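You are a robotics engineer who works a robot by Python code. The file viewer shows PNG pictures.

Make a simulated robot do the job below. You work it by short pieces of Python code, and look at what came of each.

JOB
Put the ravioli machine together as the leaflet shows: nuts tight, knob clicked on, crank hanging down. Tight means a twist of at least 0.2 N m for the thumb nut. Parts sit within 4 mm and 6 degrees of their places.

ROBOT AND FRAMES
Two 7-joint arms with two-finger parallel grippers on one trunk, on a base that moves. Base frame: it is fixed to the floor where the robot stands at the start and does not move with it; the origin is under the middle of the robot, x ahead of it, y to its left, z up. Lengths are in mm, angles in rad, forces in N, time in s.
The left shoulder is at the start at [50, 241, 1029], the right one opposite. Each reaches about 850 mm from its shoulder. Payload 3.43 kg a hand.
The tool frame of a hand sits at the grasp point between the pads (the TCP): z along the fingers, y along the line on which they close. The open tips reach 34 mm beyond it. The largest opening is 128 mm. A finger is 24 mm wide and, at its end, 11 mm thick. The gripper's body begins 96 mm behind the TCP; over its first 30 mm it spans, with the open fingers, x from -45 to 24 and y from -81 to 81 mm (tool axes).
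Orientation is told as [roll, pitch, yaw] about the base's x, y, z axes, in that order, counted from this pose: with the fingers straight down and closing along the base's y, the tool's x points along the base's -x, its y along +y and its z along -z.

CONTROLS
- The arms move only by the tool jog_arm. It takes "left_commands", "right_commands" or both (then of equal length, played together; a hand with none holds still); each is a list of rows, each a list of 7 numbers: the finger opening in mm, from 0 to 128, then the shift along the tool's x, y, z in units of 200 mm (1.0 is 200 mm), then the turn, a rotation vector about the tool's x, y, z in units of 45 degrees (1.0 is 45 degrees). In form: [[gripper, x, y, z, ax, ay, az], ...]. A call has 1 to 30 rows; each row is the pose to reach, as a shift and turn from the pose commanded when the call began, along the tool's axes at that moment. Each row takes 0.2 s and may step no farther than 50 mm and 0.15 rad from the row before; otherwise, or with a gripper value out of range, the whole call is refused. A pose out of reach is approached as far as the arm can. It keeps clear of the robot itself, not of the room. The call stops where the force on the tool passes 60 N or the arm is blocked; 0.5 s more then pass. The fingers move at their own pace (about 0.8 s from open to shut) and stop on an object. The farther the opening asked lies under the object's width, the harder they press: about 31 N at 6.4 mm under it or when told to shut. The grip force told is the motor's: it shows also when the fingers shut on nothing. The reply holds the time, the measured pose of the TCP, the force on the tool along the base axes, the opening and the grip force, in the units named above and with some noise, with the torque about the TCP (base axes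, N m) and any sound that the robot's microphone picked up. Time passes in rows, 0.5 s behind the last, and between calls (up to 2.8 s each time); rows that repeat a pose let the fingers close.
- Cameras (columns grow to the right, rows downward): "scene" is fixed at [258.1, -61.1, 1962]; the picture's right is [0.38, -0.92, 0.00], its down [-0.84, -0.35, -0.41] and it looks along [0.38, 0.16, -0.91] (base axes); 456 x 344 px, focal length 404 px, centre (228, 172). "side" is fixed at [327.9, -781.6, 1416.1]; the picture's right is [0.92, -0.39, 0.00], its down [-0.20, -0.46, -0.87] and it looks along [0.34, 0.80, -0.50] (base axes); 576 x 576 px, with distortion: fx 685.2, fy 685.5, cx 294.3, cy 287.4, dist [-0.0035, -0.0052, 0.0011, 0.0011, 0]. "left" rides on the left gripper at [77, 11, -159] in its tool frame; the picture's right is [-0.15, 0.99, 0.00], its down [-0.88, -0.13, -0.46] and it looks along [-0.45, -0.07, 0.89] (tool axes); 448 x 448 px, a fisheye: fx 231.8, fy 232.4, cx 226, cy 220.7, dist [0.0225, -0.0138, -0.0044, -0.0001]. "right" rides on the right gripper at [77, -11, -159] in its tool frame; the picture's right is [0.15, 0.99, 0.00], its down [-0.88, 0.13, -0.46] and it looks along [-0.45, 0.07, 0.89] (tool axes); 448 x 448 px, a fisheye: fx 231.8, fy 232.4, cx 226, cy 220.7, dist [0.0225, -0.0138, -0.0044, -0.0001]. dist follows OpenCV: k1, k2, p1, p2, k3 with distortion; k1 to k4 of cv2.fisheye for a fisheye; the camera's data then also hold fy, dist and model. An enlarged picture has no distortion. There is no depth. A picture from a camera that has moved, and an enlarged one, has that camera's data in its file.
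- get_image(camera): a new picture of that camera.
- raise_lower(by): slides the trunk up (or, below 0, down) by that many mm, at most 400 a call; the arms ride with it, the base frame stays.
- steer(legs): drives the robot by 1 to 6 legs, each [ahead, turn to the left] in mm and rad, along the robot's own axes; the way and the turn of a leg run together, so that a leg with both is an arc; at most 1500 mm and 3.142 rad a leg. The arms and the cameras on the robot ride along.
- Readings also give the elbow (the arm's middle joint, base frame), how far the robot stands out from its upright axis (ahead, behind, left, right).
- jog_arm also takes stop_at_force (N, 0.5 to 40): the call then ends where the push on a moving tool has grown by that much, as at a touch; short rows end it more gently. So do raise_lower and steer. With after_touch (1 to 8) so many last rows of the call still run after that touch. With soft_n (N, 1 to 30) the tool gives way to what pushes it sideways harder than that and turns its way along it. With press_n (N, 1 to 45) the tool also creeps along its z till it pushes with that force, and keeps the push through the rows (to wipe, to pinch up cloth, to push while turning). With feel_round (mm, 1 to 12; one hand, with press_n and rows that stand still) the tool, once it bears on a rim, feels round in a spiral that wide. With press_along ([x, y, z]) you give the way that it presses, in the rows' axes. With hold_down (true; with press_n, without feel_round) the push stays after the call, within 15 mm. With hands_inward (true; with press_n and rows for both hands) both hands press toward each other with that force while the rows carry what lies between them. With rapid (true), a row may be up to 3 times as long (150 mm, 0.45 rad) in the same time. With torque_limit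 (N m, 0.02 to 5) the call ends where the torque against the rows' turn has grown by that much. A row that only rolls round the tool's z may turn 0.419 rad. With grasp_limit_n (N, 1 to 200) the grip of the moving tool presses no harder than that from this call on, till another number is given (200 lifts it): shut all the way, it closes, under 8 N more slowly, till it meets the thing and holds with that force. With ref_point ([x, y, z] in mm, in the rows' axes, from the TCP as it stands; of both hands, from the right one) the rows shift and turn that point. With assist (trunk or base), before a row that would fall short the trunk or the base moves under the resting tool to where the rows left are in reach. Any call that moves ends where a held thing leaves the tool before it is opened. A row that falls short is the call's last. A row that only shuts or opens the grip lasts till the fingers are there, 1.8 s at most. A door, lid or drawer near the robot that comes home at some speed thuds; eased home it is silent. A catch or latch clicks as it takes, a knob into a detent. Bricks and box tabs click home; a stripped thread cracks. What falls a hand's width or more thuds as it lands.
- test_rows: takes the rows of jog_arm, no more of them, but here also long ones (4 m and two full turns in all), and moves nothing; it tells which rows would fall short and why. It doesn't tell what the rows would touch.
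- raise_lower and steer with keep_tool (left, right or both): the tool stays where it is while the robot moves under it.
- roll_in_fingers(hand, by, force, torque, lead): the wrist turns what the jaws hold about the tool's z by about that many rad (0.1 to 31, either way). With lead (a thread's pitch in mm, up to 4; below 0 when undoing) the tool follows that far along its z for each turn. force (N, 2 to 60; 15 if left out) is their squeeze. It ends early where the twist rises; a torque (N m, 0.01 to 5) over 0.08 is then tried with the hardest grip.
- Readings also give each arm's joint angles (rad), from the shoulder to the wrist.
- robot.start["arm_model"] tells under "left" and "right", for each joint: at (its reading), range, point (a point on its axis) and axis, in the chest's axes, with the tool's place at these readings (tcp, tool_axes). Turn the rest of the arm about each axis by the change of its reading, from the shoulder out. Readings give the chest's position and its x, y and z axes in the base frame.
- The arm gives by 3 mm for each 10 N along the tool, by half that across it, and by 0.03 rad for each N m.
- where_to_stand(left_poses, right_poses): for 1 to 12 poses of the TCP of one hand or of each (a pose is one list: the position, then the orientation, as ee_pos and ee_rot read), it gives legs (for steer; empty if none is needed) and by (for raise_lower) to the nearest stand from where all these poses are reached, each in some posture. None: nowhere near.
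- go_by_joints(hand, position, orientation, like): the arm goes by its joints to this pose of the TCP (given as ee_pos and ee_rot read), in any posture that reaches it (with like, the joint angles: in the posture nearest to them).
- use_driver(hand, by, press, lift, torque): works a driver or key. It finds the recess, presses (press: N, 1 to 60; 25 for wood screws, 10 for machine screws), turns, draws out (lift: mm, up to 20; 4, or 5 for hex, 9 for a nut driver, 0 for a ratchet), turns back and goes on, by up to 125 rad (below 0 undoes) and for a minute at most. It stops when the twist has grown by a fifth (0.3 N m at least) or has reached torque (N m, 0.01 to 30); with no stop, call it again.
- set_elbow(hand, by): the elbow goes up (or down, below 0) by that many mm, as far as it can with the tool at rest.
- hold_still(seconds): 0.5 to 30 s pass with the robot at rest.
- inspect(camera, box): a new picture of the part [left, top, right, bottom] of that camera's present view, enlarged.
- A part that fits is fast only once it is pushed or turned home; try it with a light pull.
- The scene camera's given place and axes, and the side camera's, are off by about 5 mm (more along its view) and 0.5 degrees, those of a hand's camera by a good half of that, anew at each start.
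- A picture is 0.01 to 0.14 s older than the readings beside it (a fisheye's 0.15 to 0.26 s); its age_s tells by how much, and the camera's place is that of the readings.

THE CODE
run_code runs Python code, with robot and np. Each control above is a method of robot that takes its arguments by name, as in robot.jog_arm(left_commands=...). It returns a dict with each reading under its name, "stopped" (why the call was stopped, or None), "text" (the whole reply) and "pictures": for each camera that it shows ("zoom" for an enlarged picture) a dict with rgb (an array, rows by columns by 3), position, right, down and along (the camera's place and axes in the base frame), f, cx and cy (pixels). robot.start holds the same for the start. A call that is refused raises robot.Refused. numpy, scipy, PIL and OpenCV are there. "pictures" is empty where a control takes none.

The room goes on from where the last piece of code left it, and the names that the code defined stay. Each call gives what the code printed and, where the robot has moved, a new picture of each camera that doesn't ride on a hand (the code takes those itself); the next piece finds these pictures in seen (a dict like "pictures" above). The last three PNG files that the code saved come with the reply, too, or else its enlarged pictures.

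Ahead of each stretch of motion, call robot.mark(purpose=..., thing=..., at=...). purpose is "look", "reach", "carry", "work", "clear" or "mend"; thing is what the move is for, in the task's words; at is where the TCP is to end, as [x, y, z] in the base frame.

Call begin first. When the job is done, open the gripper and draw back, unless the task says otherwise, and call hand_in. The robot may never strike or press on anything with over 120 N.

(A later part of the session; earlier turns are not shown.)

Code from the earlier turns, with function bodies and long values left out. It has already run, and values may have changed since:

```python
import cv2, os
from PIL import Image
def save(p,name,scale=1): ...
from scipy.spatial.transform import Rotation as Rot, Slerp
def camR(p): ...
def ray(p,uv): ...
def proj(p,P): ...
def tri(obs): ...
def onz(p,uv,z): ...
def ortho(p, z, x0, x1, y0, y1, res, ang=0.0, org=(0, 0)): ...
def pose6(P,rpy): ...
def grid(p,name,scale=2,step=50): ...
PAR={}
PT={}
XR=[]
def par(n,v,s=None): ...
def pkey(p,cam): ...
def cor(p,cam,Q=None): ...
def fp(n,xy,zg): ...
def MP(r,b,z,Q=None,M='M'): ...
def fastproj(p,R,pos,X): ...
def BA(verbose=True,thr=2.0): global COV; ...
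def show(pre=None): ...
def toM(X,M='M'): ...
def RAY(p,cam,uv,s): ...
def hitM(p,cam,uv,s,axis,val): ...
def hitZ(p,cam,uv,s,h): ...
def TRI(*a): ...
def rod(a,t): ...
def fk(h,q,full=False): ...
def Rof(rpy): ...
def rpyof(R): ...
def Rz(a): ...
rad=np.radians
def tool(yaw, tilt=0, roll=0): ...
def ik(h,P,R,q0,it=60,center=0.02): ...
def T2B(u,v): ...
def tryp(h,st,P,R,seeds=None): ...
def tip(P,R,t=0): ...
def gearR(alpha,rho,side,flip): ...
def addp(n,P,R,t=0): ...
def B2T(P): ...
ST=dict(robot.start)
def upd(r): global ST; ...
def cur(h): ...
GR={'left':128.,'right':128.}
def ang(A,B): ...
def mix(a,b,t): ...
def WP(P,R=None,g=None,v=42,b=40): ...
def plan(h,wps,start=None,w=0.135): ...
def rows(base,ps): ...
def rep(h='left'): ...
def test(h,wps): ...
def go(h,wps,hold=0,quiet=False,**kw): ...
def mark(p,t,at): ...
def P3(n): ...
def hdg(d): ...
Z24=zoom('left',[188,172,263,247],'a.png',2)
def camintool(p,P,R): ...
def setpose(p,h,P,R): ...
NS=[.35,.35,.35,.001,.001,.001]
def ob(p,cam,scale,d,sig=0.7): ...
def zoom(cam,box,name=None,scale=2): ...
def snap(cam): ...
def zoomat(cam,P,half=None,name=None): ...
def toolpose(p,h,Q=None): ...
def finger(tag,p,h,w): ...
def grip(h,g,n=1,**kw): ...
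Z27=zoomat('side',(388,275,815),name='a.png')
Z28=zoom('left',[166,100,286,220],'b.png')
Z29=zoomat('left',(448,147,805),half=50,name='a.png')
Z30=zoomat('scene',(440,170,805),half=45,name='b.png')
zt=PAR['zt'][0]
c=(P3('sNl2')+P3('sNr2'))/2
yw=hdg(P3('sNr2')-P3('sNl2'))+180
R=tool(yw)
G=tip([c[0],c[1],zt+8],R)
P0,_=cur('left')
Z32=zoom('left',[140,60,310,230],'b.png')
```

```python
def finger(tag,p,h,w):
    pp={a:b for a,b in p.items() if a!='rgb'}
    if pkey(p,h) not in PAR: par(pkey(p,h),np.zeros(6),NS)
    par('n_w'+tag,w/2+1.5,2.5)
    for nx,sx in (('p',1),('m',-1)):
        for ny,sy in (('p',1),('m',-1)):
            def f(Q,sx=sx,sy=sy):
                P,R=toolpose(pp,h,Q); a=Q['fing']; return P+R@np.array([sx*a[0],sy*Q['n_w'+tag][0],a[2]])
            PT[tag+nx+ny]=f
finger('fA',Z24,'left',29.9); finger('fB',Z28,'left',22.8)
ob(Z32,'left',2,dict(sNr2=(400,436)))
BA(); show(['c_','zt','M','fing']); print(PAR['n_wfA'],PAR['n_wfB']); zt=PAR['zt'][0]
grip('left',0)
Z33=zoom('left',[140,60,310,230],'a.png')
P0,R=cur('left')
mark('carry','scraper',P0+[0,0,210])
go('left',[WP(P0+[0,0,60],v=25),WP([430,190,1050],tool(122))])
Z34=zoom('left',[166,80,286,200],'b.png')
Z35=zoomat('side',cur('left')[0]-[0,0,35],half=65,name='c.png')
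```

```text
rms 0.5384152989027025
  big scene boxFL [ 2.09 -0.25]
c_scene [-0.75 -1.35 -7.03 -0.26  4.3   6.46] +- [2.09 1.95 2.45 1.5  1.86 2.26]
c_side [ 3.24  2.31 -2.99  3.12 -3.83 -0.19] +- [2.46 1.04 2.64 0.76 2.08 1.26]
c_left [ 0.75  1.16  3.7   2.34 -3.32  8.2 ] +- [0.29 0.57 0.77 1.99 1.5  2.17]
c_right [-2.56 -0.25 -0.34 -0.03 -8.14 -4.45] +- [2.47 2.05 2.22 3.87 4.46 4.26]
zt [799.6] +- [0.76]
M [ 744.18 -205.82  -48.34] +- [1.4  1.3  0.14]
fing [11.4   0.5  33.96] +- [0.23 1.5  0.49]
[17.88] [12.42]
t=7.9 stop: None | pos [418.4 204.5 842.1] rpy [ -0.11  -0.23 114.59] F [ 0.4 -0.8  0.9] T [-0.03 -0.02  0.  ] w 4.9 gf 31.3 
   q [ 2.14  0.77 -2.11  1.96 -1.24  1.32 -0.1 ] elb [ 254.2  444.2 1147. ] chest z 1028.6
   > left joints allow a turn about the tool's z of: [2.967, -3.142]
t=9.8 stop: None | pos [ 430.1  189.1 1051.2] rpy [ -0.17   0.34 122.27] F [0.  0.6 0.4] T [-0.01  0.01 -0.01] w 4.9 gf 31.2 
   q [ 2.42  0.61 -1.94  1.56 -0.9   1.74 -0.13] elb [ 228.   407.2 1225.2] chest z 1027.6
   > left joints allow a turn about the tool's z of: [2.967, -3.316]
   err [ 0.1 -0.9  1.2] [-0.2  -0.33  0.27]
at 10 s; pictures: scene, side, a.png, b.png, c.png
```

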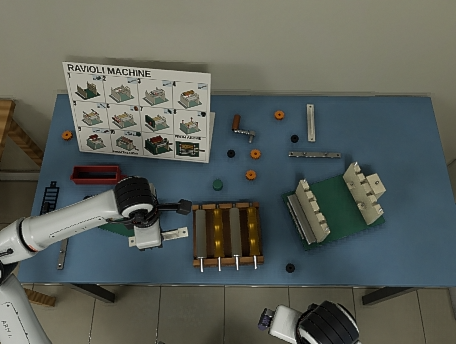

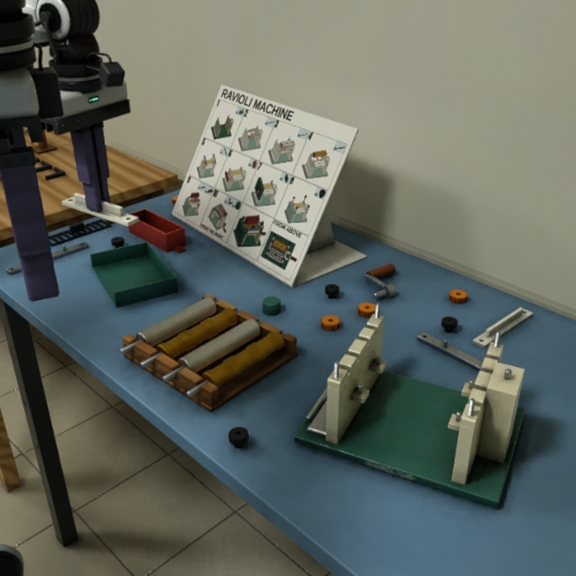

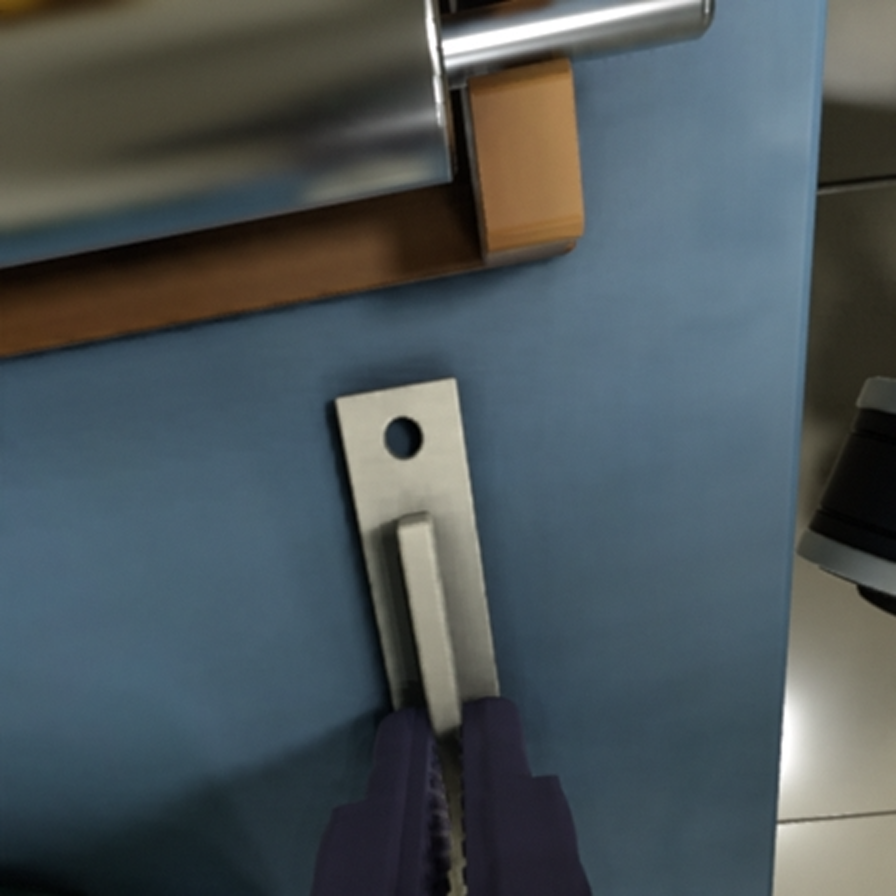

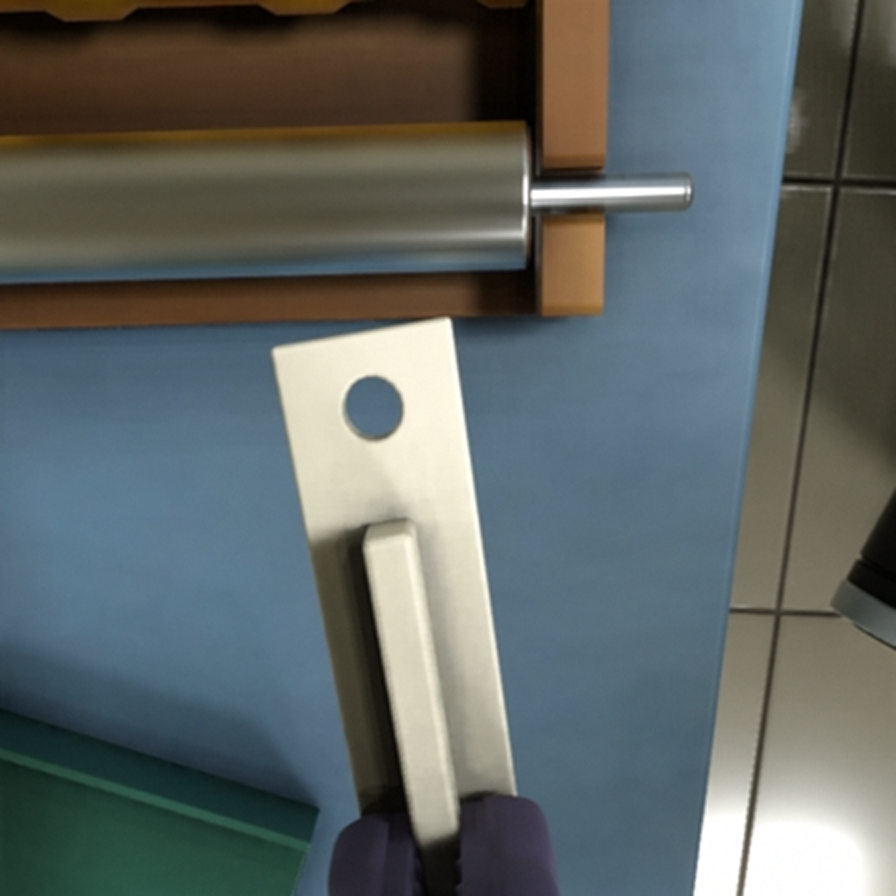

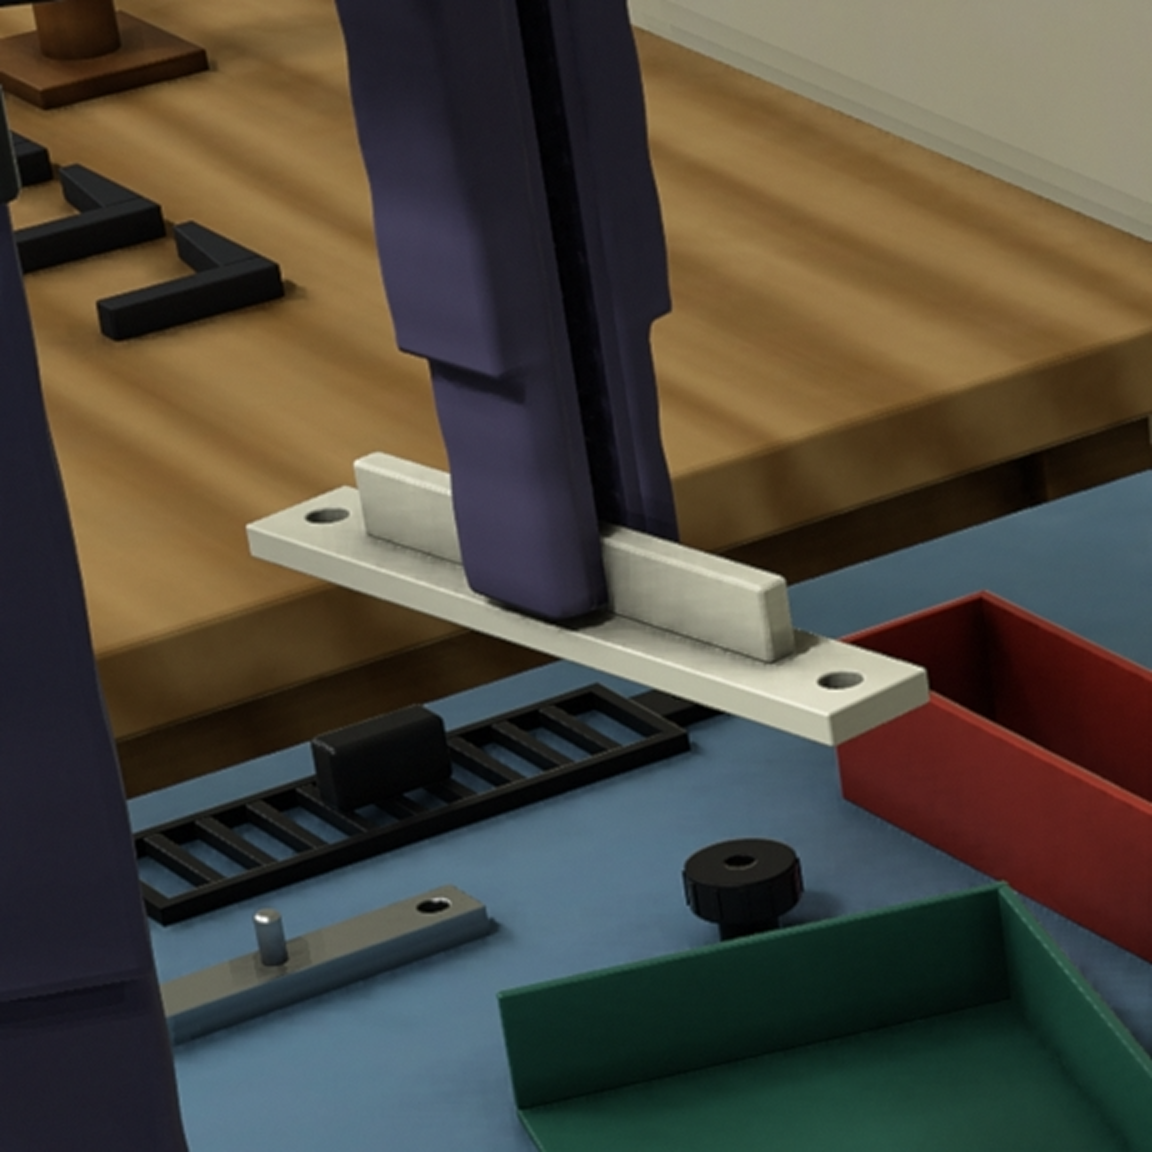

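```python
def held(n,p,h,guess,s=10,share=None):
    # point fixed in the tool at this picture's pose
    pp={a:b for a,b in p.items() if a!='rgb'}; key='t_'+(share or n)
    if pkey(p,h) not in PAR: par(pkey(p,h),np.zeros(6),NS)
    if key not in PAR: par(key,guess,s)
    def f(Q):
        P,R=toolpose(pp,h,Q); return P+R@Q[key]
    PT[n]=f
held('s1a',Z34,'left',[62.7,0,36.8],[2,2,1]); held('s1b',Z34,'left',[-62.7,0,36.8],[2,2,1.5])
XR.append(lambda Q:[(np.linalg.norm(Q['t_s1a']-Q['t_s1b'])-2*Q['pin'][0])/0.1,(Q['t_s1a'][1]+Q['t_s1b'][1])/0.3])
ob(Z34,'left',2,dict(s1a=(374,408))); ob(Z35,'side',2,dict(s1a=(840,680),s1b=(327,516)))
BA(); show(['c_','zt','M','t_'])
mark('carry','scraper',[706,-142,1051])
x,y,hd=ST['robot x, y, heading']; tx,ty,th=238,-190,-0.31
a=np.arctan2(ty-y,tx-x); legs=[[0,a-hd],[float(np.hypot(tx-x,ty-y)),0],[0,th-a]]; print(legs)
r=upd(robot.steer(legs=legs)); print(r['text'])
```

```text
rms 0.535418567479602
  big scene boxFL [ 2.08 -0.26]
c_scene [-0.97 -2.06 -8.22 -0.42  4.59  6.19] +- [2.08 1.85 2.3  1.49 1.85 2.2 ]
c_side [ 3.84  1.77 -4.09  2.92 -3.98 -0.25] +- [2.31 0.97 2.53 0.74 2.01 1.24]
c_left [ 0.68  1.21  3.36  2.01 -2.99  7.97] +- [0.29 0.57 0.7  1.96 1.49 2.14]
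c_right [-2.7  -0.13 -0.71 -0.38 -8.27 -4.48] +- [2.5  2.04 2.21 3.85 4.52 4.27]
zt [799.77] +- [0.73]
M [ 744.78 -206.07  -48.33] +- [1.29 1.29 0.14]
t_s1a [62.07 -0.04 37.53] +- [0.33 0.2  0.63]
t_s1b [-63.67   0.26  37.5 ] +- [0.38 0.3  0.65]
[[0, np.float64(-0.6649264057957075)], [302.71711216910086, 0], [0, np.float64(0.3529264057957075)]]
time: 15.0
left_ee_pos: [704.8, -135.6, 1050.2]
left_ee_rot: [-0.002, -0.001, 1.827]
left_contact_force: [0.0, 0.0, -0.8]
left_wrist_torque: [-0.02, 0.02, 0.02]
left_width: 4.9
left_grasp_force: 30.9
left_joint angles: [2.419, 0.609, -1.936, 1.553, -0.901, 1.749, -0.131]
left_elbow: [580.1, 129.0, 1223.2]
right_ee_pos: [498.0, -452.7, 1158.7]
right_ee_rot: [0.0, -0.002, -0.304]
right_contact_force: [0.4, 0.6, 0.5]
right_wrist_torque: [-0.01, 0.01, 0.02]
right_width: 128.1
right_grasp_force: 0.1
right_joint angles: [2.592, 0.616, -1.714, 1.55, -0.707, 2.012, -2.065]
right_elbow: [300.2, -628.7, 1252.7]
trunk travel left (down, up): [-199.0, 202.0]
robot x, y, heading: [238.3, -189.8, -0.305]
stands out: [498.0, 280.0, 475.0, 470.0]
chest position: [237.8, -186.0, 1027.5]
chest axes: [[0.9537, -0.3007, 0.0], [0.3007, 0.9537, -0.0001], [0.0001, 0.0001, 1.0]]
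at 15 s; pictures: scene, side
```

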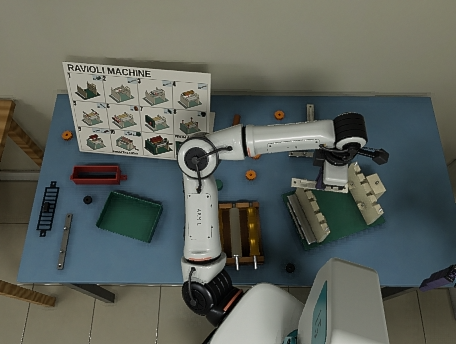

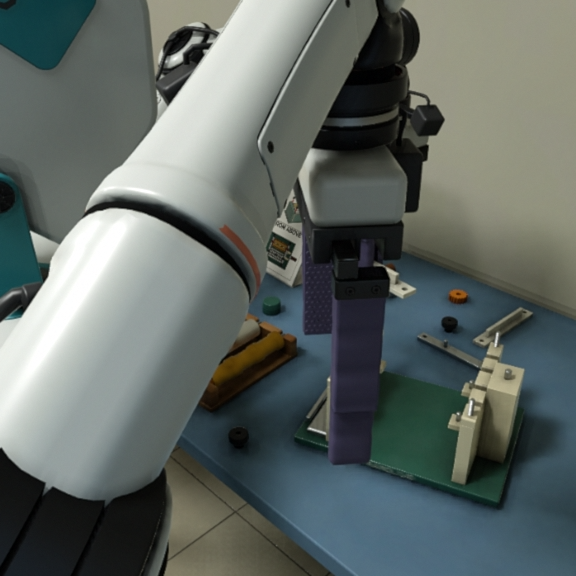

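```python
def go2(wl,wr,**kw):
    a=plan('left',wl); b_=plan('right',wr); n=max(len(a),len(b_)); a+=[a[-1]]*(n-len(a)); b_+=[b_[-1]]*(n-len(b_))
    ba,bb=cur('left'),cur('right'); k=int(np.ceil(n/30)); m=int(np.ceil(n/k))
    for i in range(0,n,m):
        r=upd(robot.jog_arm(left_commands=rows(ba,a[i:i+m]),right_commands=rows(bb,b_[i:i+m]),**kw)); ba=a[i:i+m][-1][:2]; bb=b_[i:i+m][-1][:2]
        GR['left']=a[i:i+m][-1][2]; GR['right']=b_[i:i+m][-1][2]
        if r['stopped']: break
    rep('left'); rep('right'); return r
def fitpose(ta,tb,wa,wb,R):
    # tool pose near R that brings tool points ta,tb onto the line wa,wb
    u=R@(ta-tb); w=wa-wb; u/=np.linalg.norm(u); w=w/np.linalg.norm(w); ax=np.cross(u,w); s=np.linalg.norm(ax)
    R2=(rod(ax,np.arcsin(s)) if s>1e-9 else np.eye(3))@R
    return (wa+wb)/2-R2@(ta+tb)/2,R2
zt=PAR['zt'][0]; MY=np.degrees(PAR['M'][2])
Pp,Rp=fitpose(PAR['t_s1a'],PAR['t_s1b'],MP(62.7,-34.2,125),MP(-62.7,-34.2,125),tool(MY+180))
wr=[WP([380,-590,880],tool(-17.5),60)]
test('right',wr); test('left',[WP(Pp+[0,0,40],Rp),WP(Pp-[0,0,55])])
print(Pp,np.degrees(rpyof(Rp)))
```

```text
9 rows: every row is in reach
7 rows: every row is in reach
[ 719.85 -229.32  962.29] [ -0.     0.01 131.53]
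at 15 s; pictures: scene, side
```

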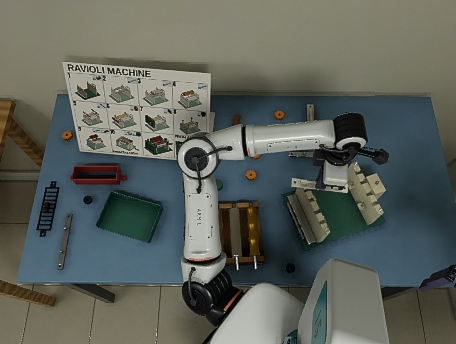

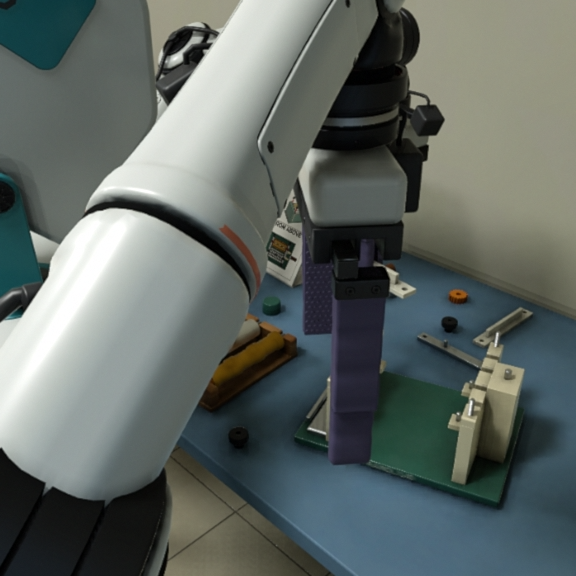

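```python
def overlay(p,name,pts=(),scale=2,circles=(),lines=()):
    im=cv2.resize(p['rgb'],None,fx=scale,fy=scale,interpolation=cv2.INTER_CUBIC); q=cor(p,p['cam'])
    f=lambda X:tuple(int(round(v*16)) for v in np.clip(proj(q,X)*scale-0.5,-3e4,3e4))
    for X in pts:
        X=P3(X) if isinstance(X,str) else X; u,v=f(X)
        for d in ((1,0),(-1,0),(0,1),(0,-1)): cv2.line(im,(u+d[0]*64,v+d[1]*64),(u+d[0]*160,v+d[1]*160),(255,0,255),1,cv2.LINE_AA,4)
    for c,n,r in circles:
        n=np.array(n,float); a=np.cross(n,[.3,.5,.81]); a/=np.linalg.norm(a); b=np.cross(n,a)/np.linalg.norm(n)
        cv2.polylines(im,[np.array([f(c+r*(a*np.cos(t)+b*np.sin(t))) for t in np.linspace(0,6.283,40)],np.int32)],True,(0,255,0),1,cv2.LINE_AA,4)
    for l in lines: cv2.polylines(im,[np.array([f(X) for X in l],np.int32)],False,(0,255,255),1,cv2.LINE_AA,4)
    Image.fromarray(im).save(name)
def pp(p,names,scale=2): print({n:tuple((proj(cor(p,p['cam']),P3(n))*scale).round().astype(int).tolist()) for n in names})
Z36=zoomat('left',MP(85,0,120),half=65,name='a.png'); pp(Z36,['studBR','studFR','peg','pinBR','pinFR','boxBR','boxFR'])
Z37=zoomat('left',MP(-80,0,120),half=80,name='b.png'); pp(Z37,['studBL','studFL','pinBL','pinFL'])
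Pp,Rp=fitpose(PAR['t_s1a'],PAR['t_s1b'],MP(62.7,34.2,125),MP(-62.7,34.2,125),tool(MY+180))
mark('carry','scraper',Pp-[0,0,55])
go2([WP(Pp+[0,0,45],Rp,v=30),WP(Pp,v=20)],wr)
Z38=zoomat('left',MP(70,20,100),half=65,name='c.png'); pp(Z38,['studBR','studFR','peg','pinBR','pinFR','boxBR','boxFR'])
```

```text
{'studBR': (405, 755), 'studFR': (740, 405), 'peg': (498, 511), 'pinBR': (574, 745), 'pinFR': (702, 622), 'boxBR': (418, 540), 'boxFR': (539, 398)}
{'studBL': (208, 680), 'studFL': (698, 337), 'pinBL': (297, 493), 'pinFL': (491, 349)}
t=17.4 stop: None | pos [ 771.9 -182.9  963.1] rpy [ -0.17   0.06 131.44] F [-0.7  0.3  0. ] T [-0.04 -0.01 -0.04] w 4.9 gf 30.9 
   q [ 2.23  0.46 -2.05  1.39 -0.97  1.54  0.24] elb [ 615.9   75.5 1192.3] chest z 1028.0
   > left joints allow a turn about the tool's z of: [3.316, -2.967]
   > right joints allow a turn about the tool's z of: [5.236, -0.698]
t=17.4 stop: None | pos [ 378.9 -590.8  878.4] rpy [ -0.06  -0.06 -17.48] F [-0.2  0.9  0.2] T [-0.02  0.03 -0.01] w 60.2 gf 0.1 
   q [ 2.28  1.62 -1.87  2.45 -1.27  1.85 -2.27] elb [ 129.1 -727.2 1027.6] chest z 1028.0
   > left joints allow a turn about the tool's z of: [3.316, -2.967]
   > right joints allow a turn about the tool's z of: [5.236, -0.698]
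{'studBR': (54, 514), 'studFR': (1134, 321), 'peg': (554, 191), 'pinBR': (365, 581), 'pinFR': (735, 518), 'boxBR': (327, 107), 'boxFR': (748, 23)}
at 17 s; pictures: scene, side, a.png, b.png, c.png
```

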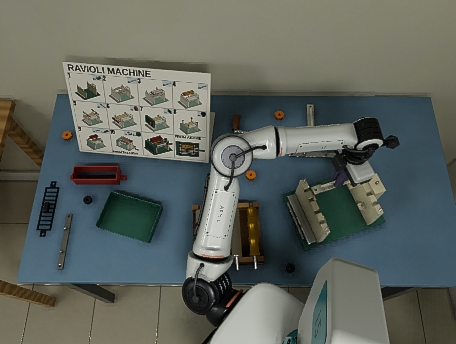

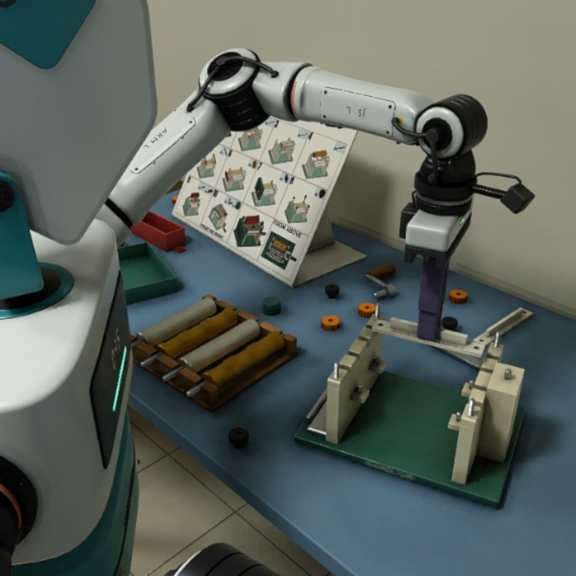

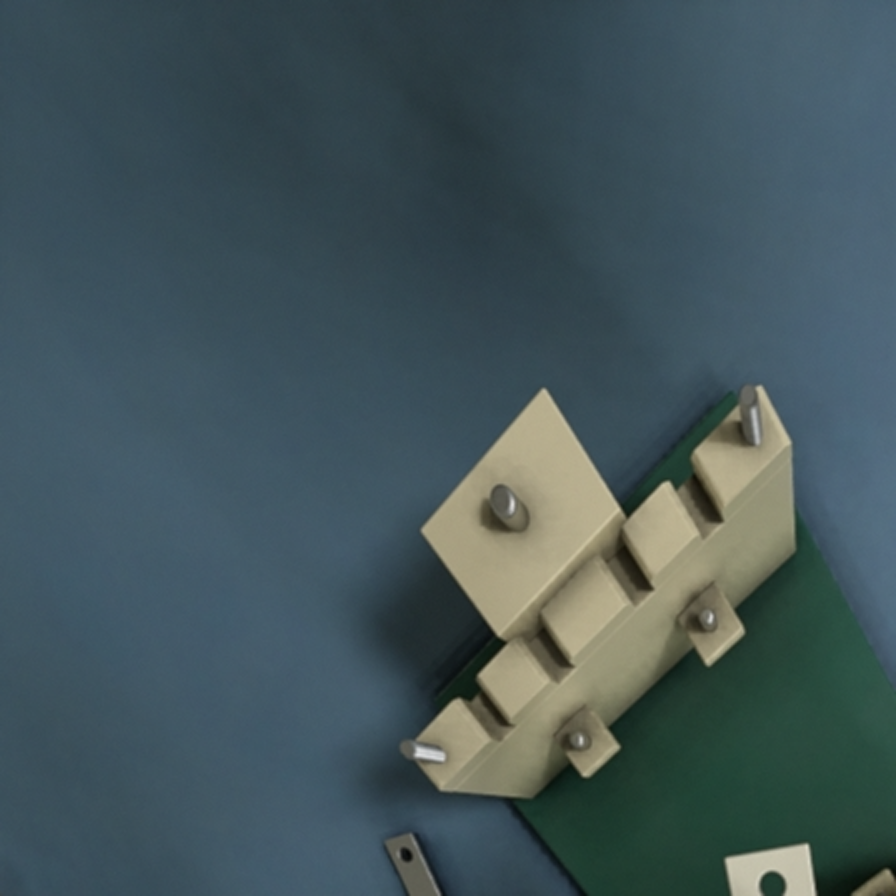

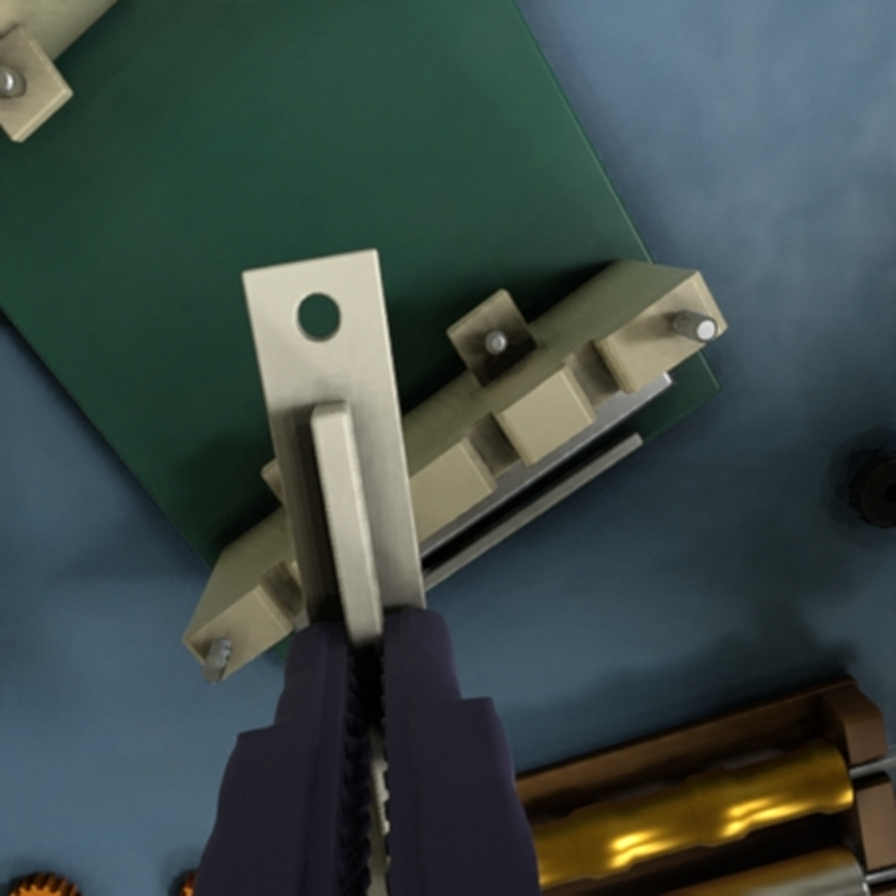

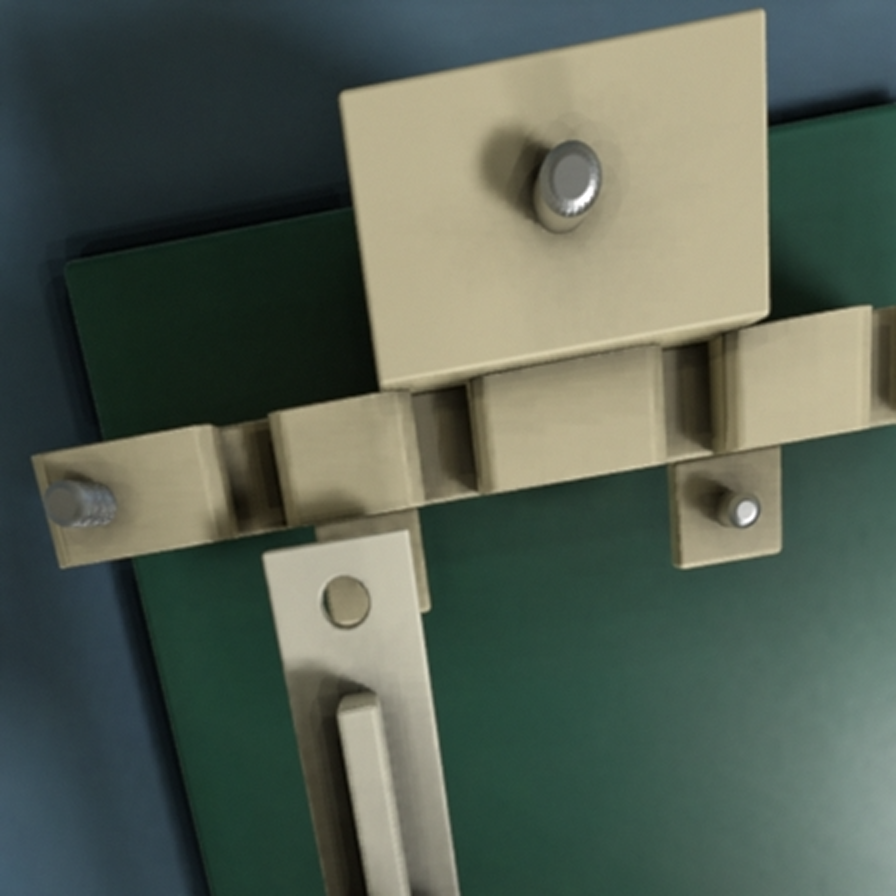

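```python
ob(Z36,'left',2,dict(studBR=(408,748),studFR=(749,394),peg=(502,498),pinBR=(578,739),pinFR=(707,615),boxBR=(420,530),boxFR=(544,387),b1r=(405,854)),1.0)
ob(Z37,'left',2,dict(studBL=(214,672),studFL=(707,329),pinFL=(496,342)),1.0)
ob(Z38,'left',2,dict(studBR=(64,502),peg=(572,176),pinFR=(744,511),boxBR=(340,92),boxFR=(765,9)),1.0)
held('s1a2',Z38,'left',None,share='s1a'); held('s1b2',Z38,'left',None,share='s1b')
ob(Z38,'left',2,dict(s1a2=(346,601)))
BA(); show(['c_','zt','M','t_','stud','pin','peg','box'])
Z39=zoomat('side',MP(0,34,100),half=75,name='a.png'); pp(Z39,['s1a2','s1b2','pinBL','pinBR'])
```

```text
rms 0.5262268616168359
  big scene boxFL [ 2.1  -0.25]
  big left hopNR [-2.03 -0.55]
c_scene [ -1.58  -1.77 -10.42  -0.5    6.14   9.58] +- [1.97 1.7  1.04 1.44 1.58 0.8 ]
c_side [ 0.91  2.3  -6.9   2.78 -0.85  1.59] +- [1.05 0.82 1.   0.69 0.96 0.54]
c_left [ 0.76  1.22  3.15  1.8  -3.76 10.22] +- [0.25 0.49 0.59 1.65 1.17 1.31]
c_right [-3.   -0.45 -1.44  0.94 -8.82 -2.75] +- [2.57 2.04 2.17 3.78 4.63 4.  ]
zt [799.49] +- [0.69]
M [ 743.71 -208.06  -48.54] +- [0.38 0.42 0.06]
stud [ 81.05  73.81 133.53] +- [0.1  0.13 0.55]
pin [62.94 34.35 77.6 ] +- [0.1  0.11 0.54]
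peg [107.13  -0.11 131.35] +- [0.14 0.23 0.57]
box [ 89.86 122.79 -27.95  27.71 119.26] +- [0.15 0.16 0.21 0.21 0.56]
t_s1a [62.16  0.13 37.46] +- [0.28 0.15 0.6 ]
t_s1b [-63.73   0.08  37.4 ] +- [0.33 0.28 0.63]
{'s1a2': (971, 529), 's1b2': (235, 351), 'pinBL': (218, 593), 'pinBR': (935, 781)}
at 17 s; pictures: a.png
```

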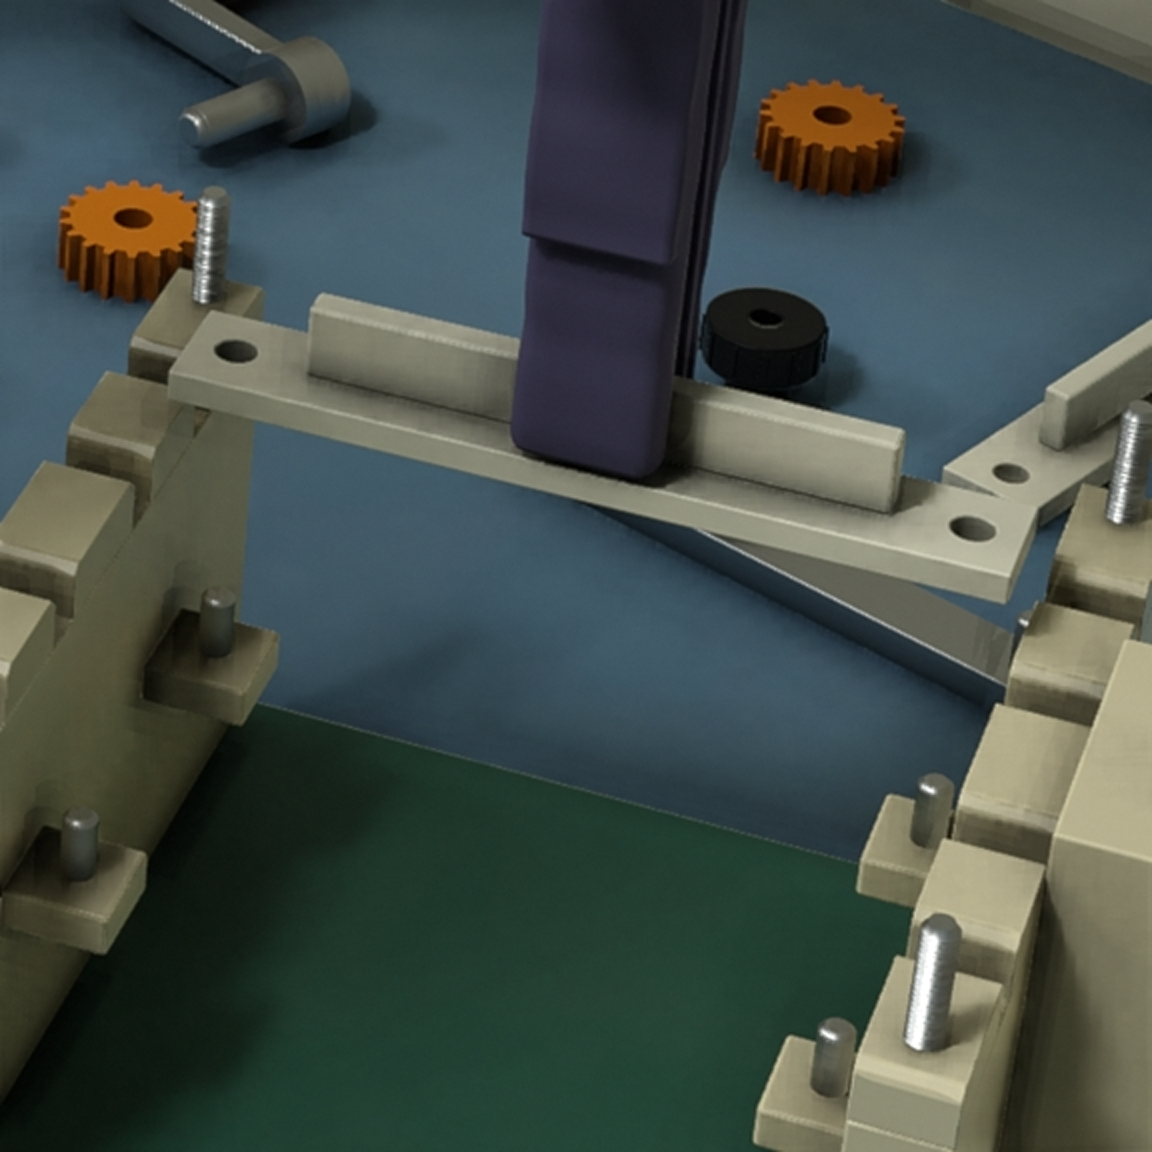

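```python
ob(Z39,'side',2,dict(s1a2=(972,528),s1b2=(236,351))); BA(False); zt=PAR['zt'][0]; MY=np.degrees(PAR['M'][2])
def tpose(ta,tb,ra,rb,R=None): return fitpose(PAR['t_'+ta],PAR['t_'+tb],MP(*ra),MP(*rb),R if R is not None else tool(MY+180))
def inM(t,h='left'):
    P,R=cur(h); return toM(P+R@(PAR['t_'+t] if isinstance(t,str) else np.array(t,float)))
Pp,Rp=tpose('s1a','s1b',(63,34.4,86),(-63,34.4,86))
go('left',[WP(Pp+[0,0,34],Rp,v=10,b=4),WP(Pp,v=15)])
print(inM('s1a'),inM('s1b'))
Z40=zoomat('left',MP(63,34,80),name='a.png'); overlay(Z40,'a.png',['pinBR'])
Z41=zoomat('side',MP(0,34,80),half=75,name='b.png')
```

```text
t=18.4 stop: None | pos [ 769.  -186.5  922.5] rpy [  0.     0.   131.89] F [0.1 0.1 0.3] T [ 0.01  0.03 -0.01] w 4.9 gf 31.1 
   q [ 2.19  0.46 -2.1   1.46 -1.    1.44  0.27] elb [ 621.3   72.3 1183.6] chest z 1027.0
   > left joints allow a turn about the tool's z of: [3.316, -2.967]
   err [-1.07 -0.72 -0.34] [-0.03 -0.03  0.42]
[62.8  33.58 85.71] [-63.08  32.65  85.61]
at 18 s; pictures: scene, side, a.png, b.png
```

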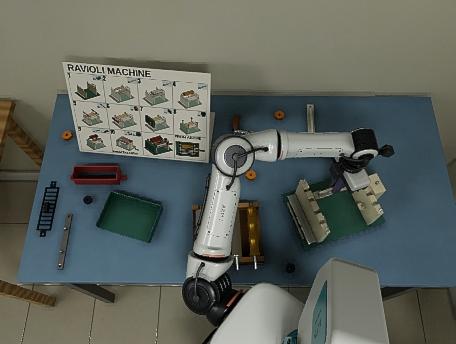

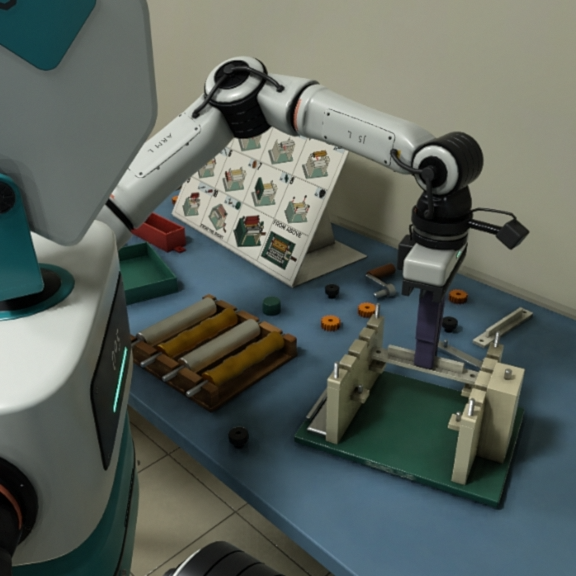

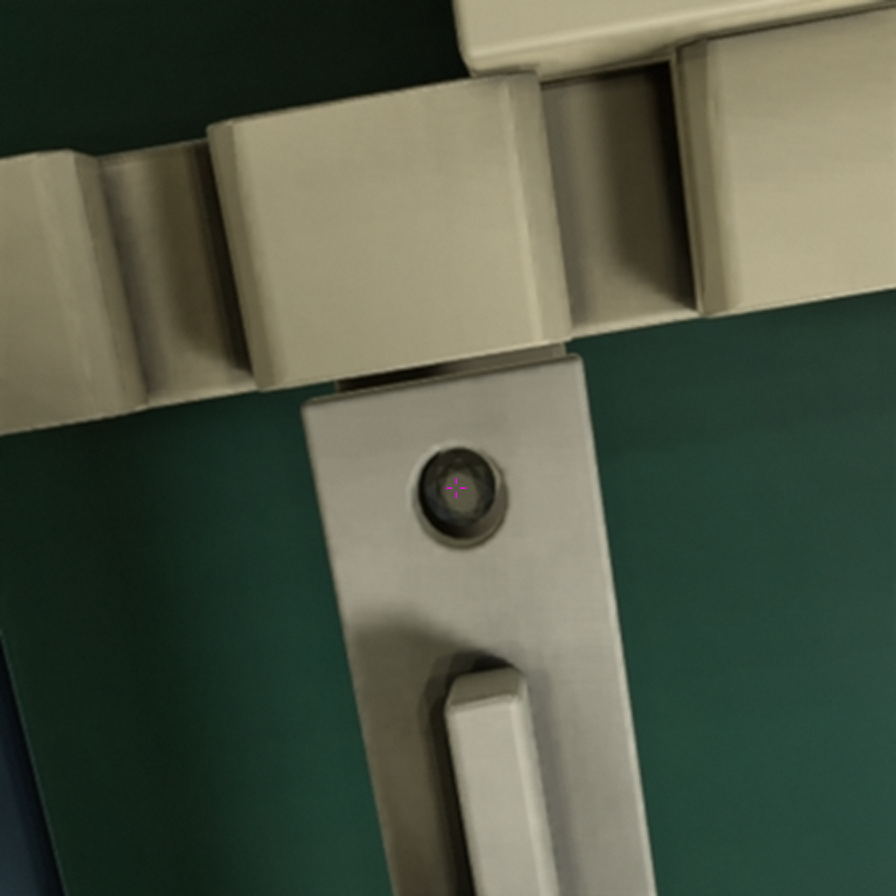

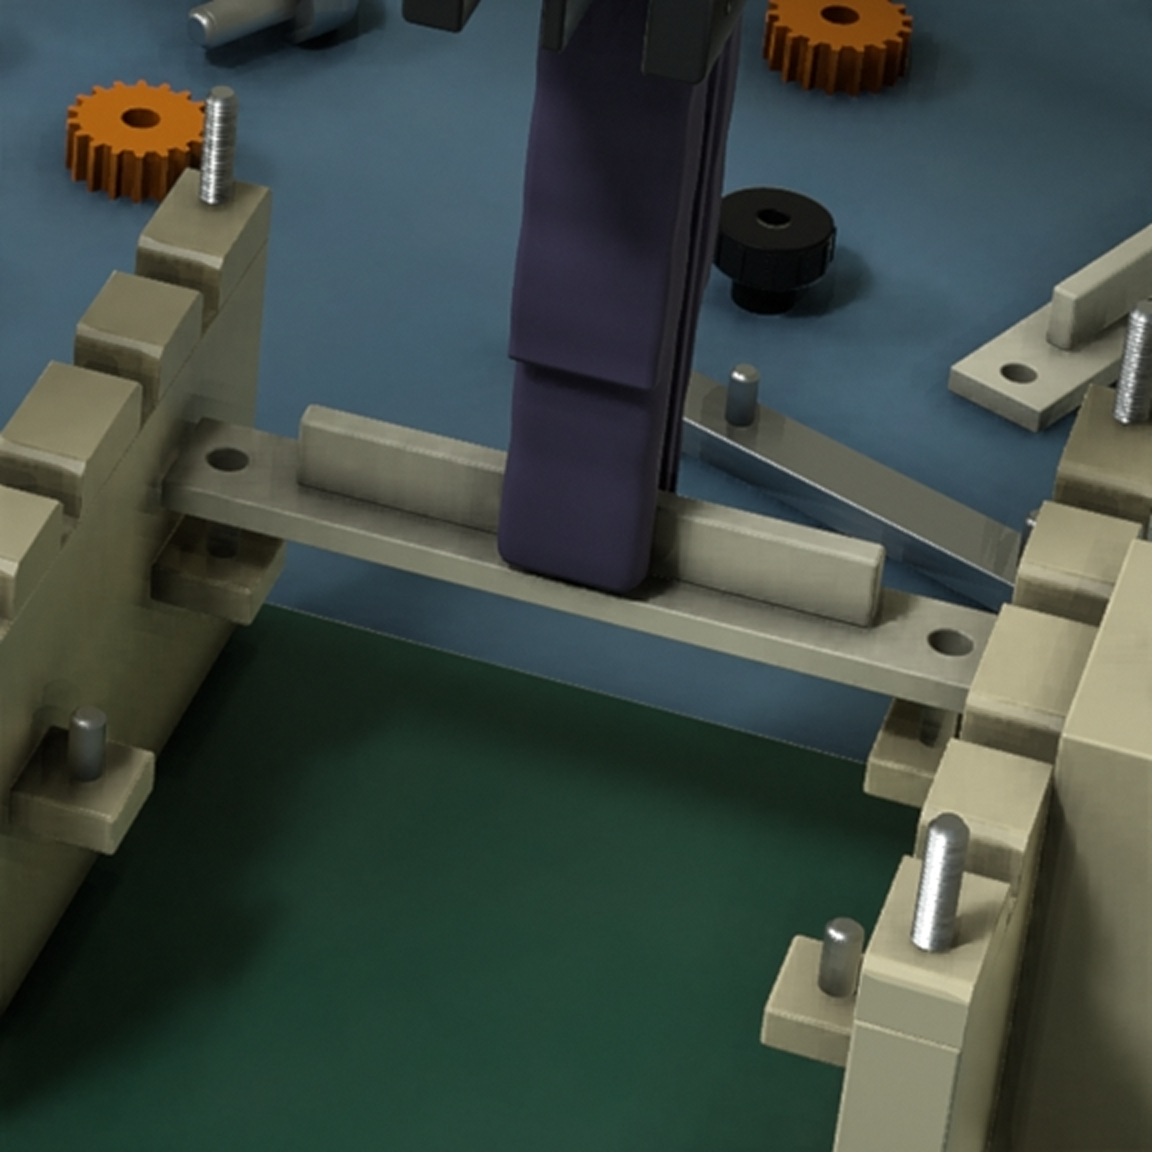

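```python
def halfrot(Rt,h='left',k=0.6):
    P,R=cur(h); return R@Rot.from_rotvec(Rot.from_matrix(R.T@Rt).as_rotvec()*k).as_matrix()
Pp,Rp=tpose('s1a','s1b',(63,34.4,84),(-63,34.4,84)); Rp=halfrot(Rp)
go('left',[WP(Pp,Rp,v=3,b=0.5),WP(Pp-[0,0,16],v=4)],stop_at_force=6)
print(inM('s1a'),inM('s1b'))
Z41=zoomat('side',MP(0,34,80),half=75,name='b.png')
```

```text
t=20.3 stop: stopped in row 6 (left hand): the force on the tool changed by as much as was asked; the commanded pose now lies on the row's line, as far along as the tool got | pos [ 770.3 -186.   908.1] rpy [  0.    -0.29 131.44] F [-0.3 -0.4  0.4] T [-0.04  0.02  0.  ] w 4.9 gf 30.6 
   q [ 2.17  0.47 -2.1   1.47 -1.02  1.42  0.27] elb [ 625.9   74.6 1180.3] chest z 1026.9
   > left joints allow a turn about the tool's z of: [3.316, -2.967]
   > stopped in row 6 (left hand): the force on the tool changed by as much as was asked; the commanded pose now lies on the row's line, as far along as the tool got
   err [ 0.23 -0.22  3.26] [ 0.19  0.17 -0.2 ]
[63.1  34.39 71.  ] [-62.79  34.46  71.53]
at 20 s; pictures: scene, side, b.png
```

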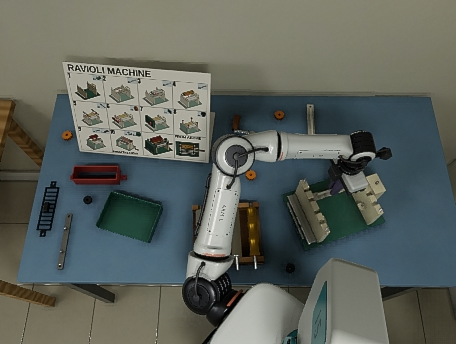

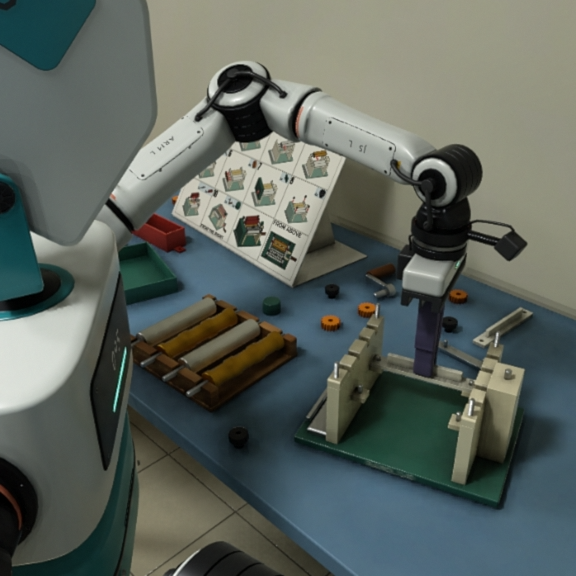

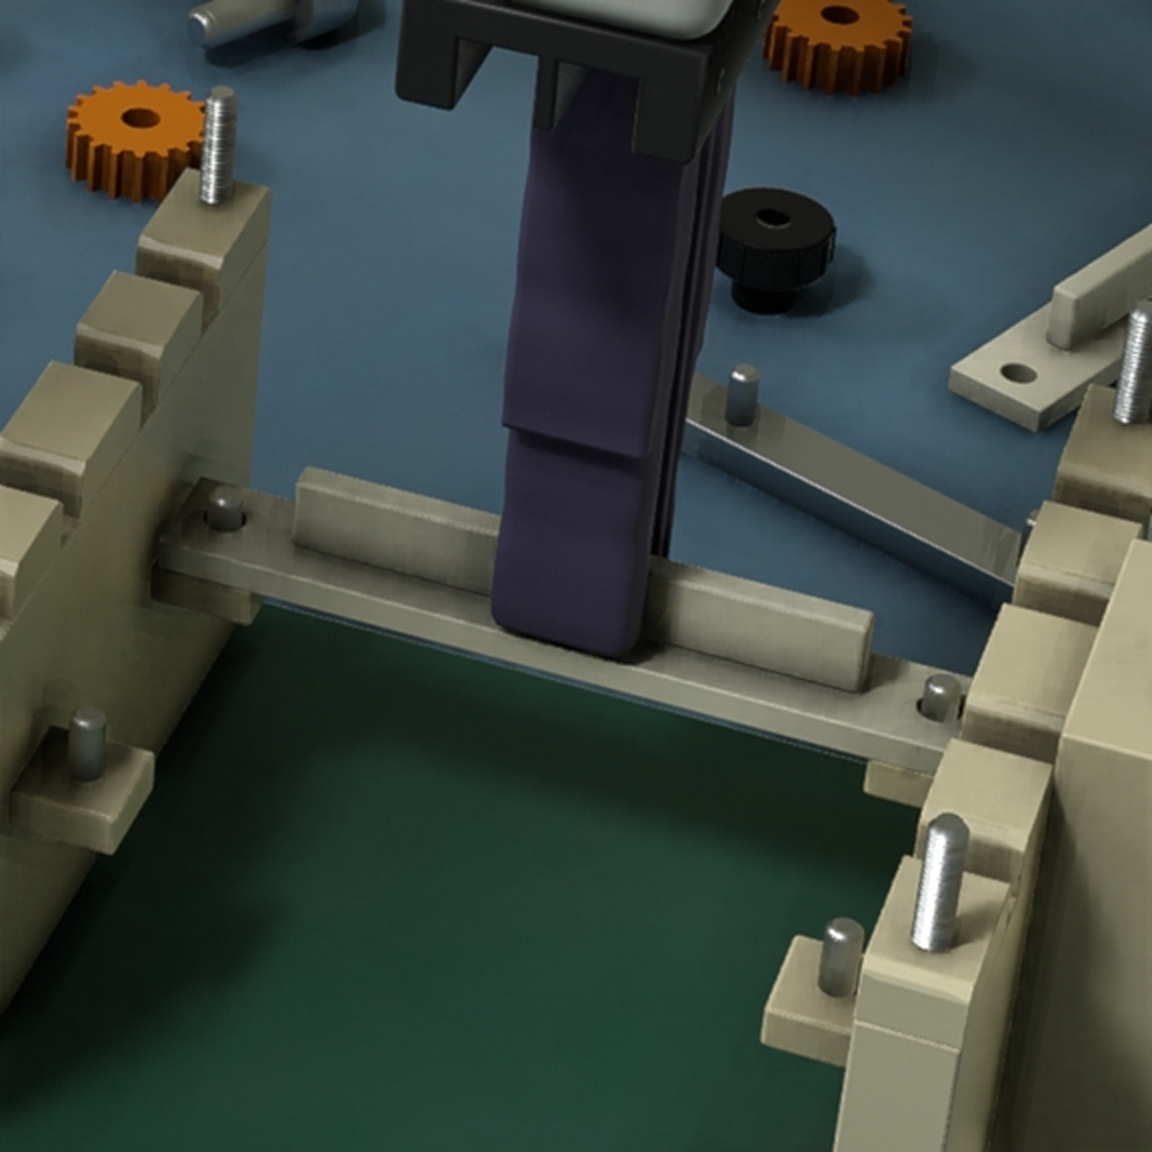

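```python
CMD={}
def blendbase(h,k):
    P,R=cur(h)
    if h not in CMD or k>=1: return P,R
    Pc,Rc=CMD[h]
    if np.linalg.norm(Pc-P)>3 or ang(Rc,R)>0.02: return P,R
    return Pc+(P-Pc)*k, Rc@Rot.from_rotvec(Rot.from_matrix(Rc.T@R).as_rotvec()*k).as_matrix()
def go(h,wps,hold=0,pre=0,quiet=False,k=0.5,**kw):
    base=blendbase(h,k); ps=plan(h,wps,start=base); ps+=[ps[-1]]*hold
    if pre: ps=[(base[0],base[1],GR[h])]*pre+ps
    kk=int(np.ceil(len(ps)/30)); m=int(np.ceil(len(ps)/kk))
    for i in range(0,len(ps),m):
        ch=ps[i:i+m]; r=upd(robot.jog_arm(**{h+'_commands':rows(base,ch)},**kw)); base=ch[-1][:2]; GR[h]=ch[-1][2]; CMD[h]=base
        if r['stopped']: CMD.pop(h,None); break
    P,R=cur(h)
    if not quiet: rep(h); print('   err',P-ps[-1][0],np.degrees(Rot.from_matrix(R@ps[-1][1].T).as_rotvec()))
    return r
def up(d): return np.array([0,0,float(d)])
c=(P3('sFn')+P3('sFf'))/2; yw=hdg(P3('sFf')-P3('sFn'))+180; print(c,yw)
P0,Rc=cur('left')
for tl in (20,25):
    R=tool(yw,-tl); G=tip([c[0],c[1],zt+7.3+11.4*np.sin(rad(tl))],R)
    wps=[WP(P0+up(105),v=35),WP(G+up(130)-R[:,2]*30,R,22,b=60),WP(G+up(15)-R[:,2]*35,v=30)]
    print(tl); test('left',wps+[WP(G)])
```

```text
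[1011.19  -58.46  805.12] 199.29460723018275
20
17 rows: every row is in reach
25
17 rows: every row is in reach
at 20 s; pictures: scene, side
```

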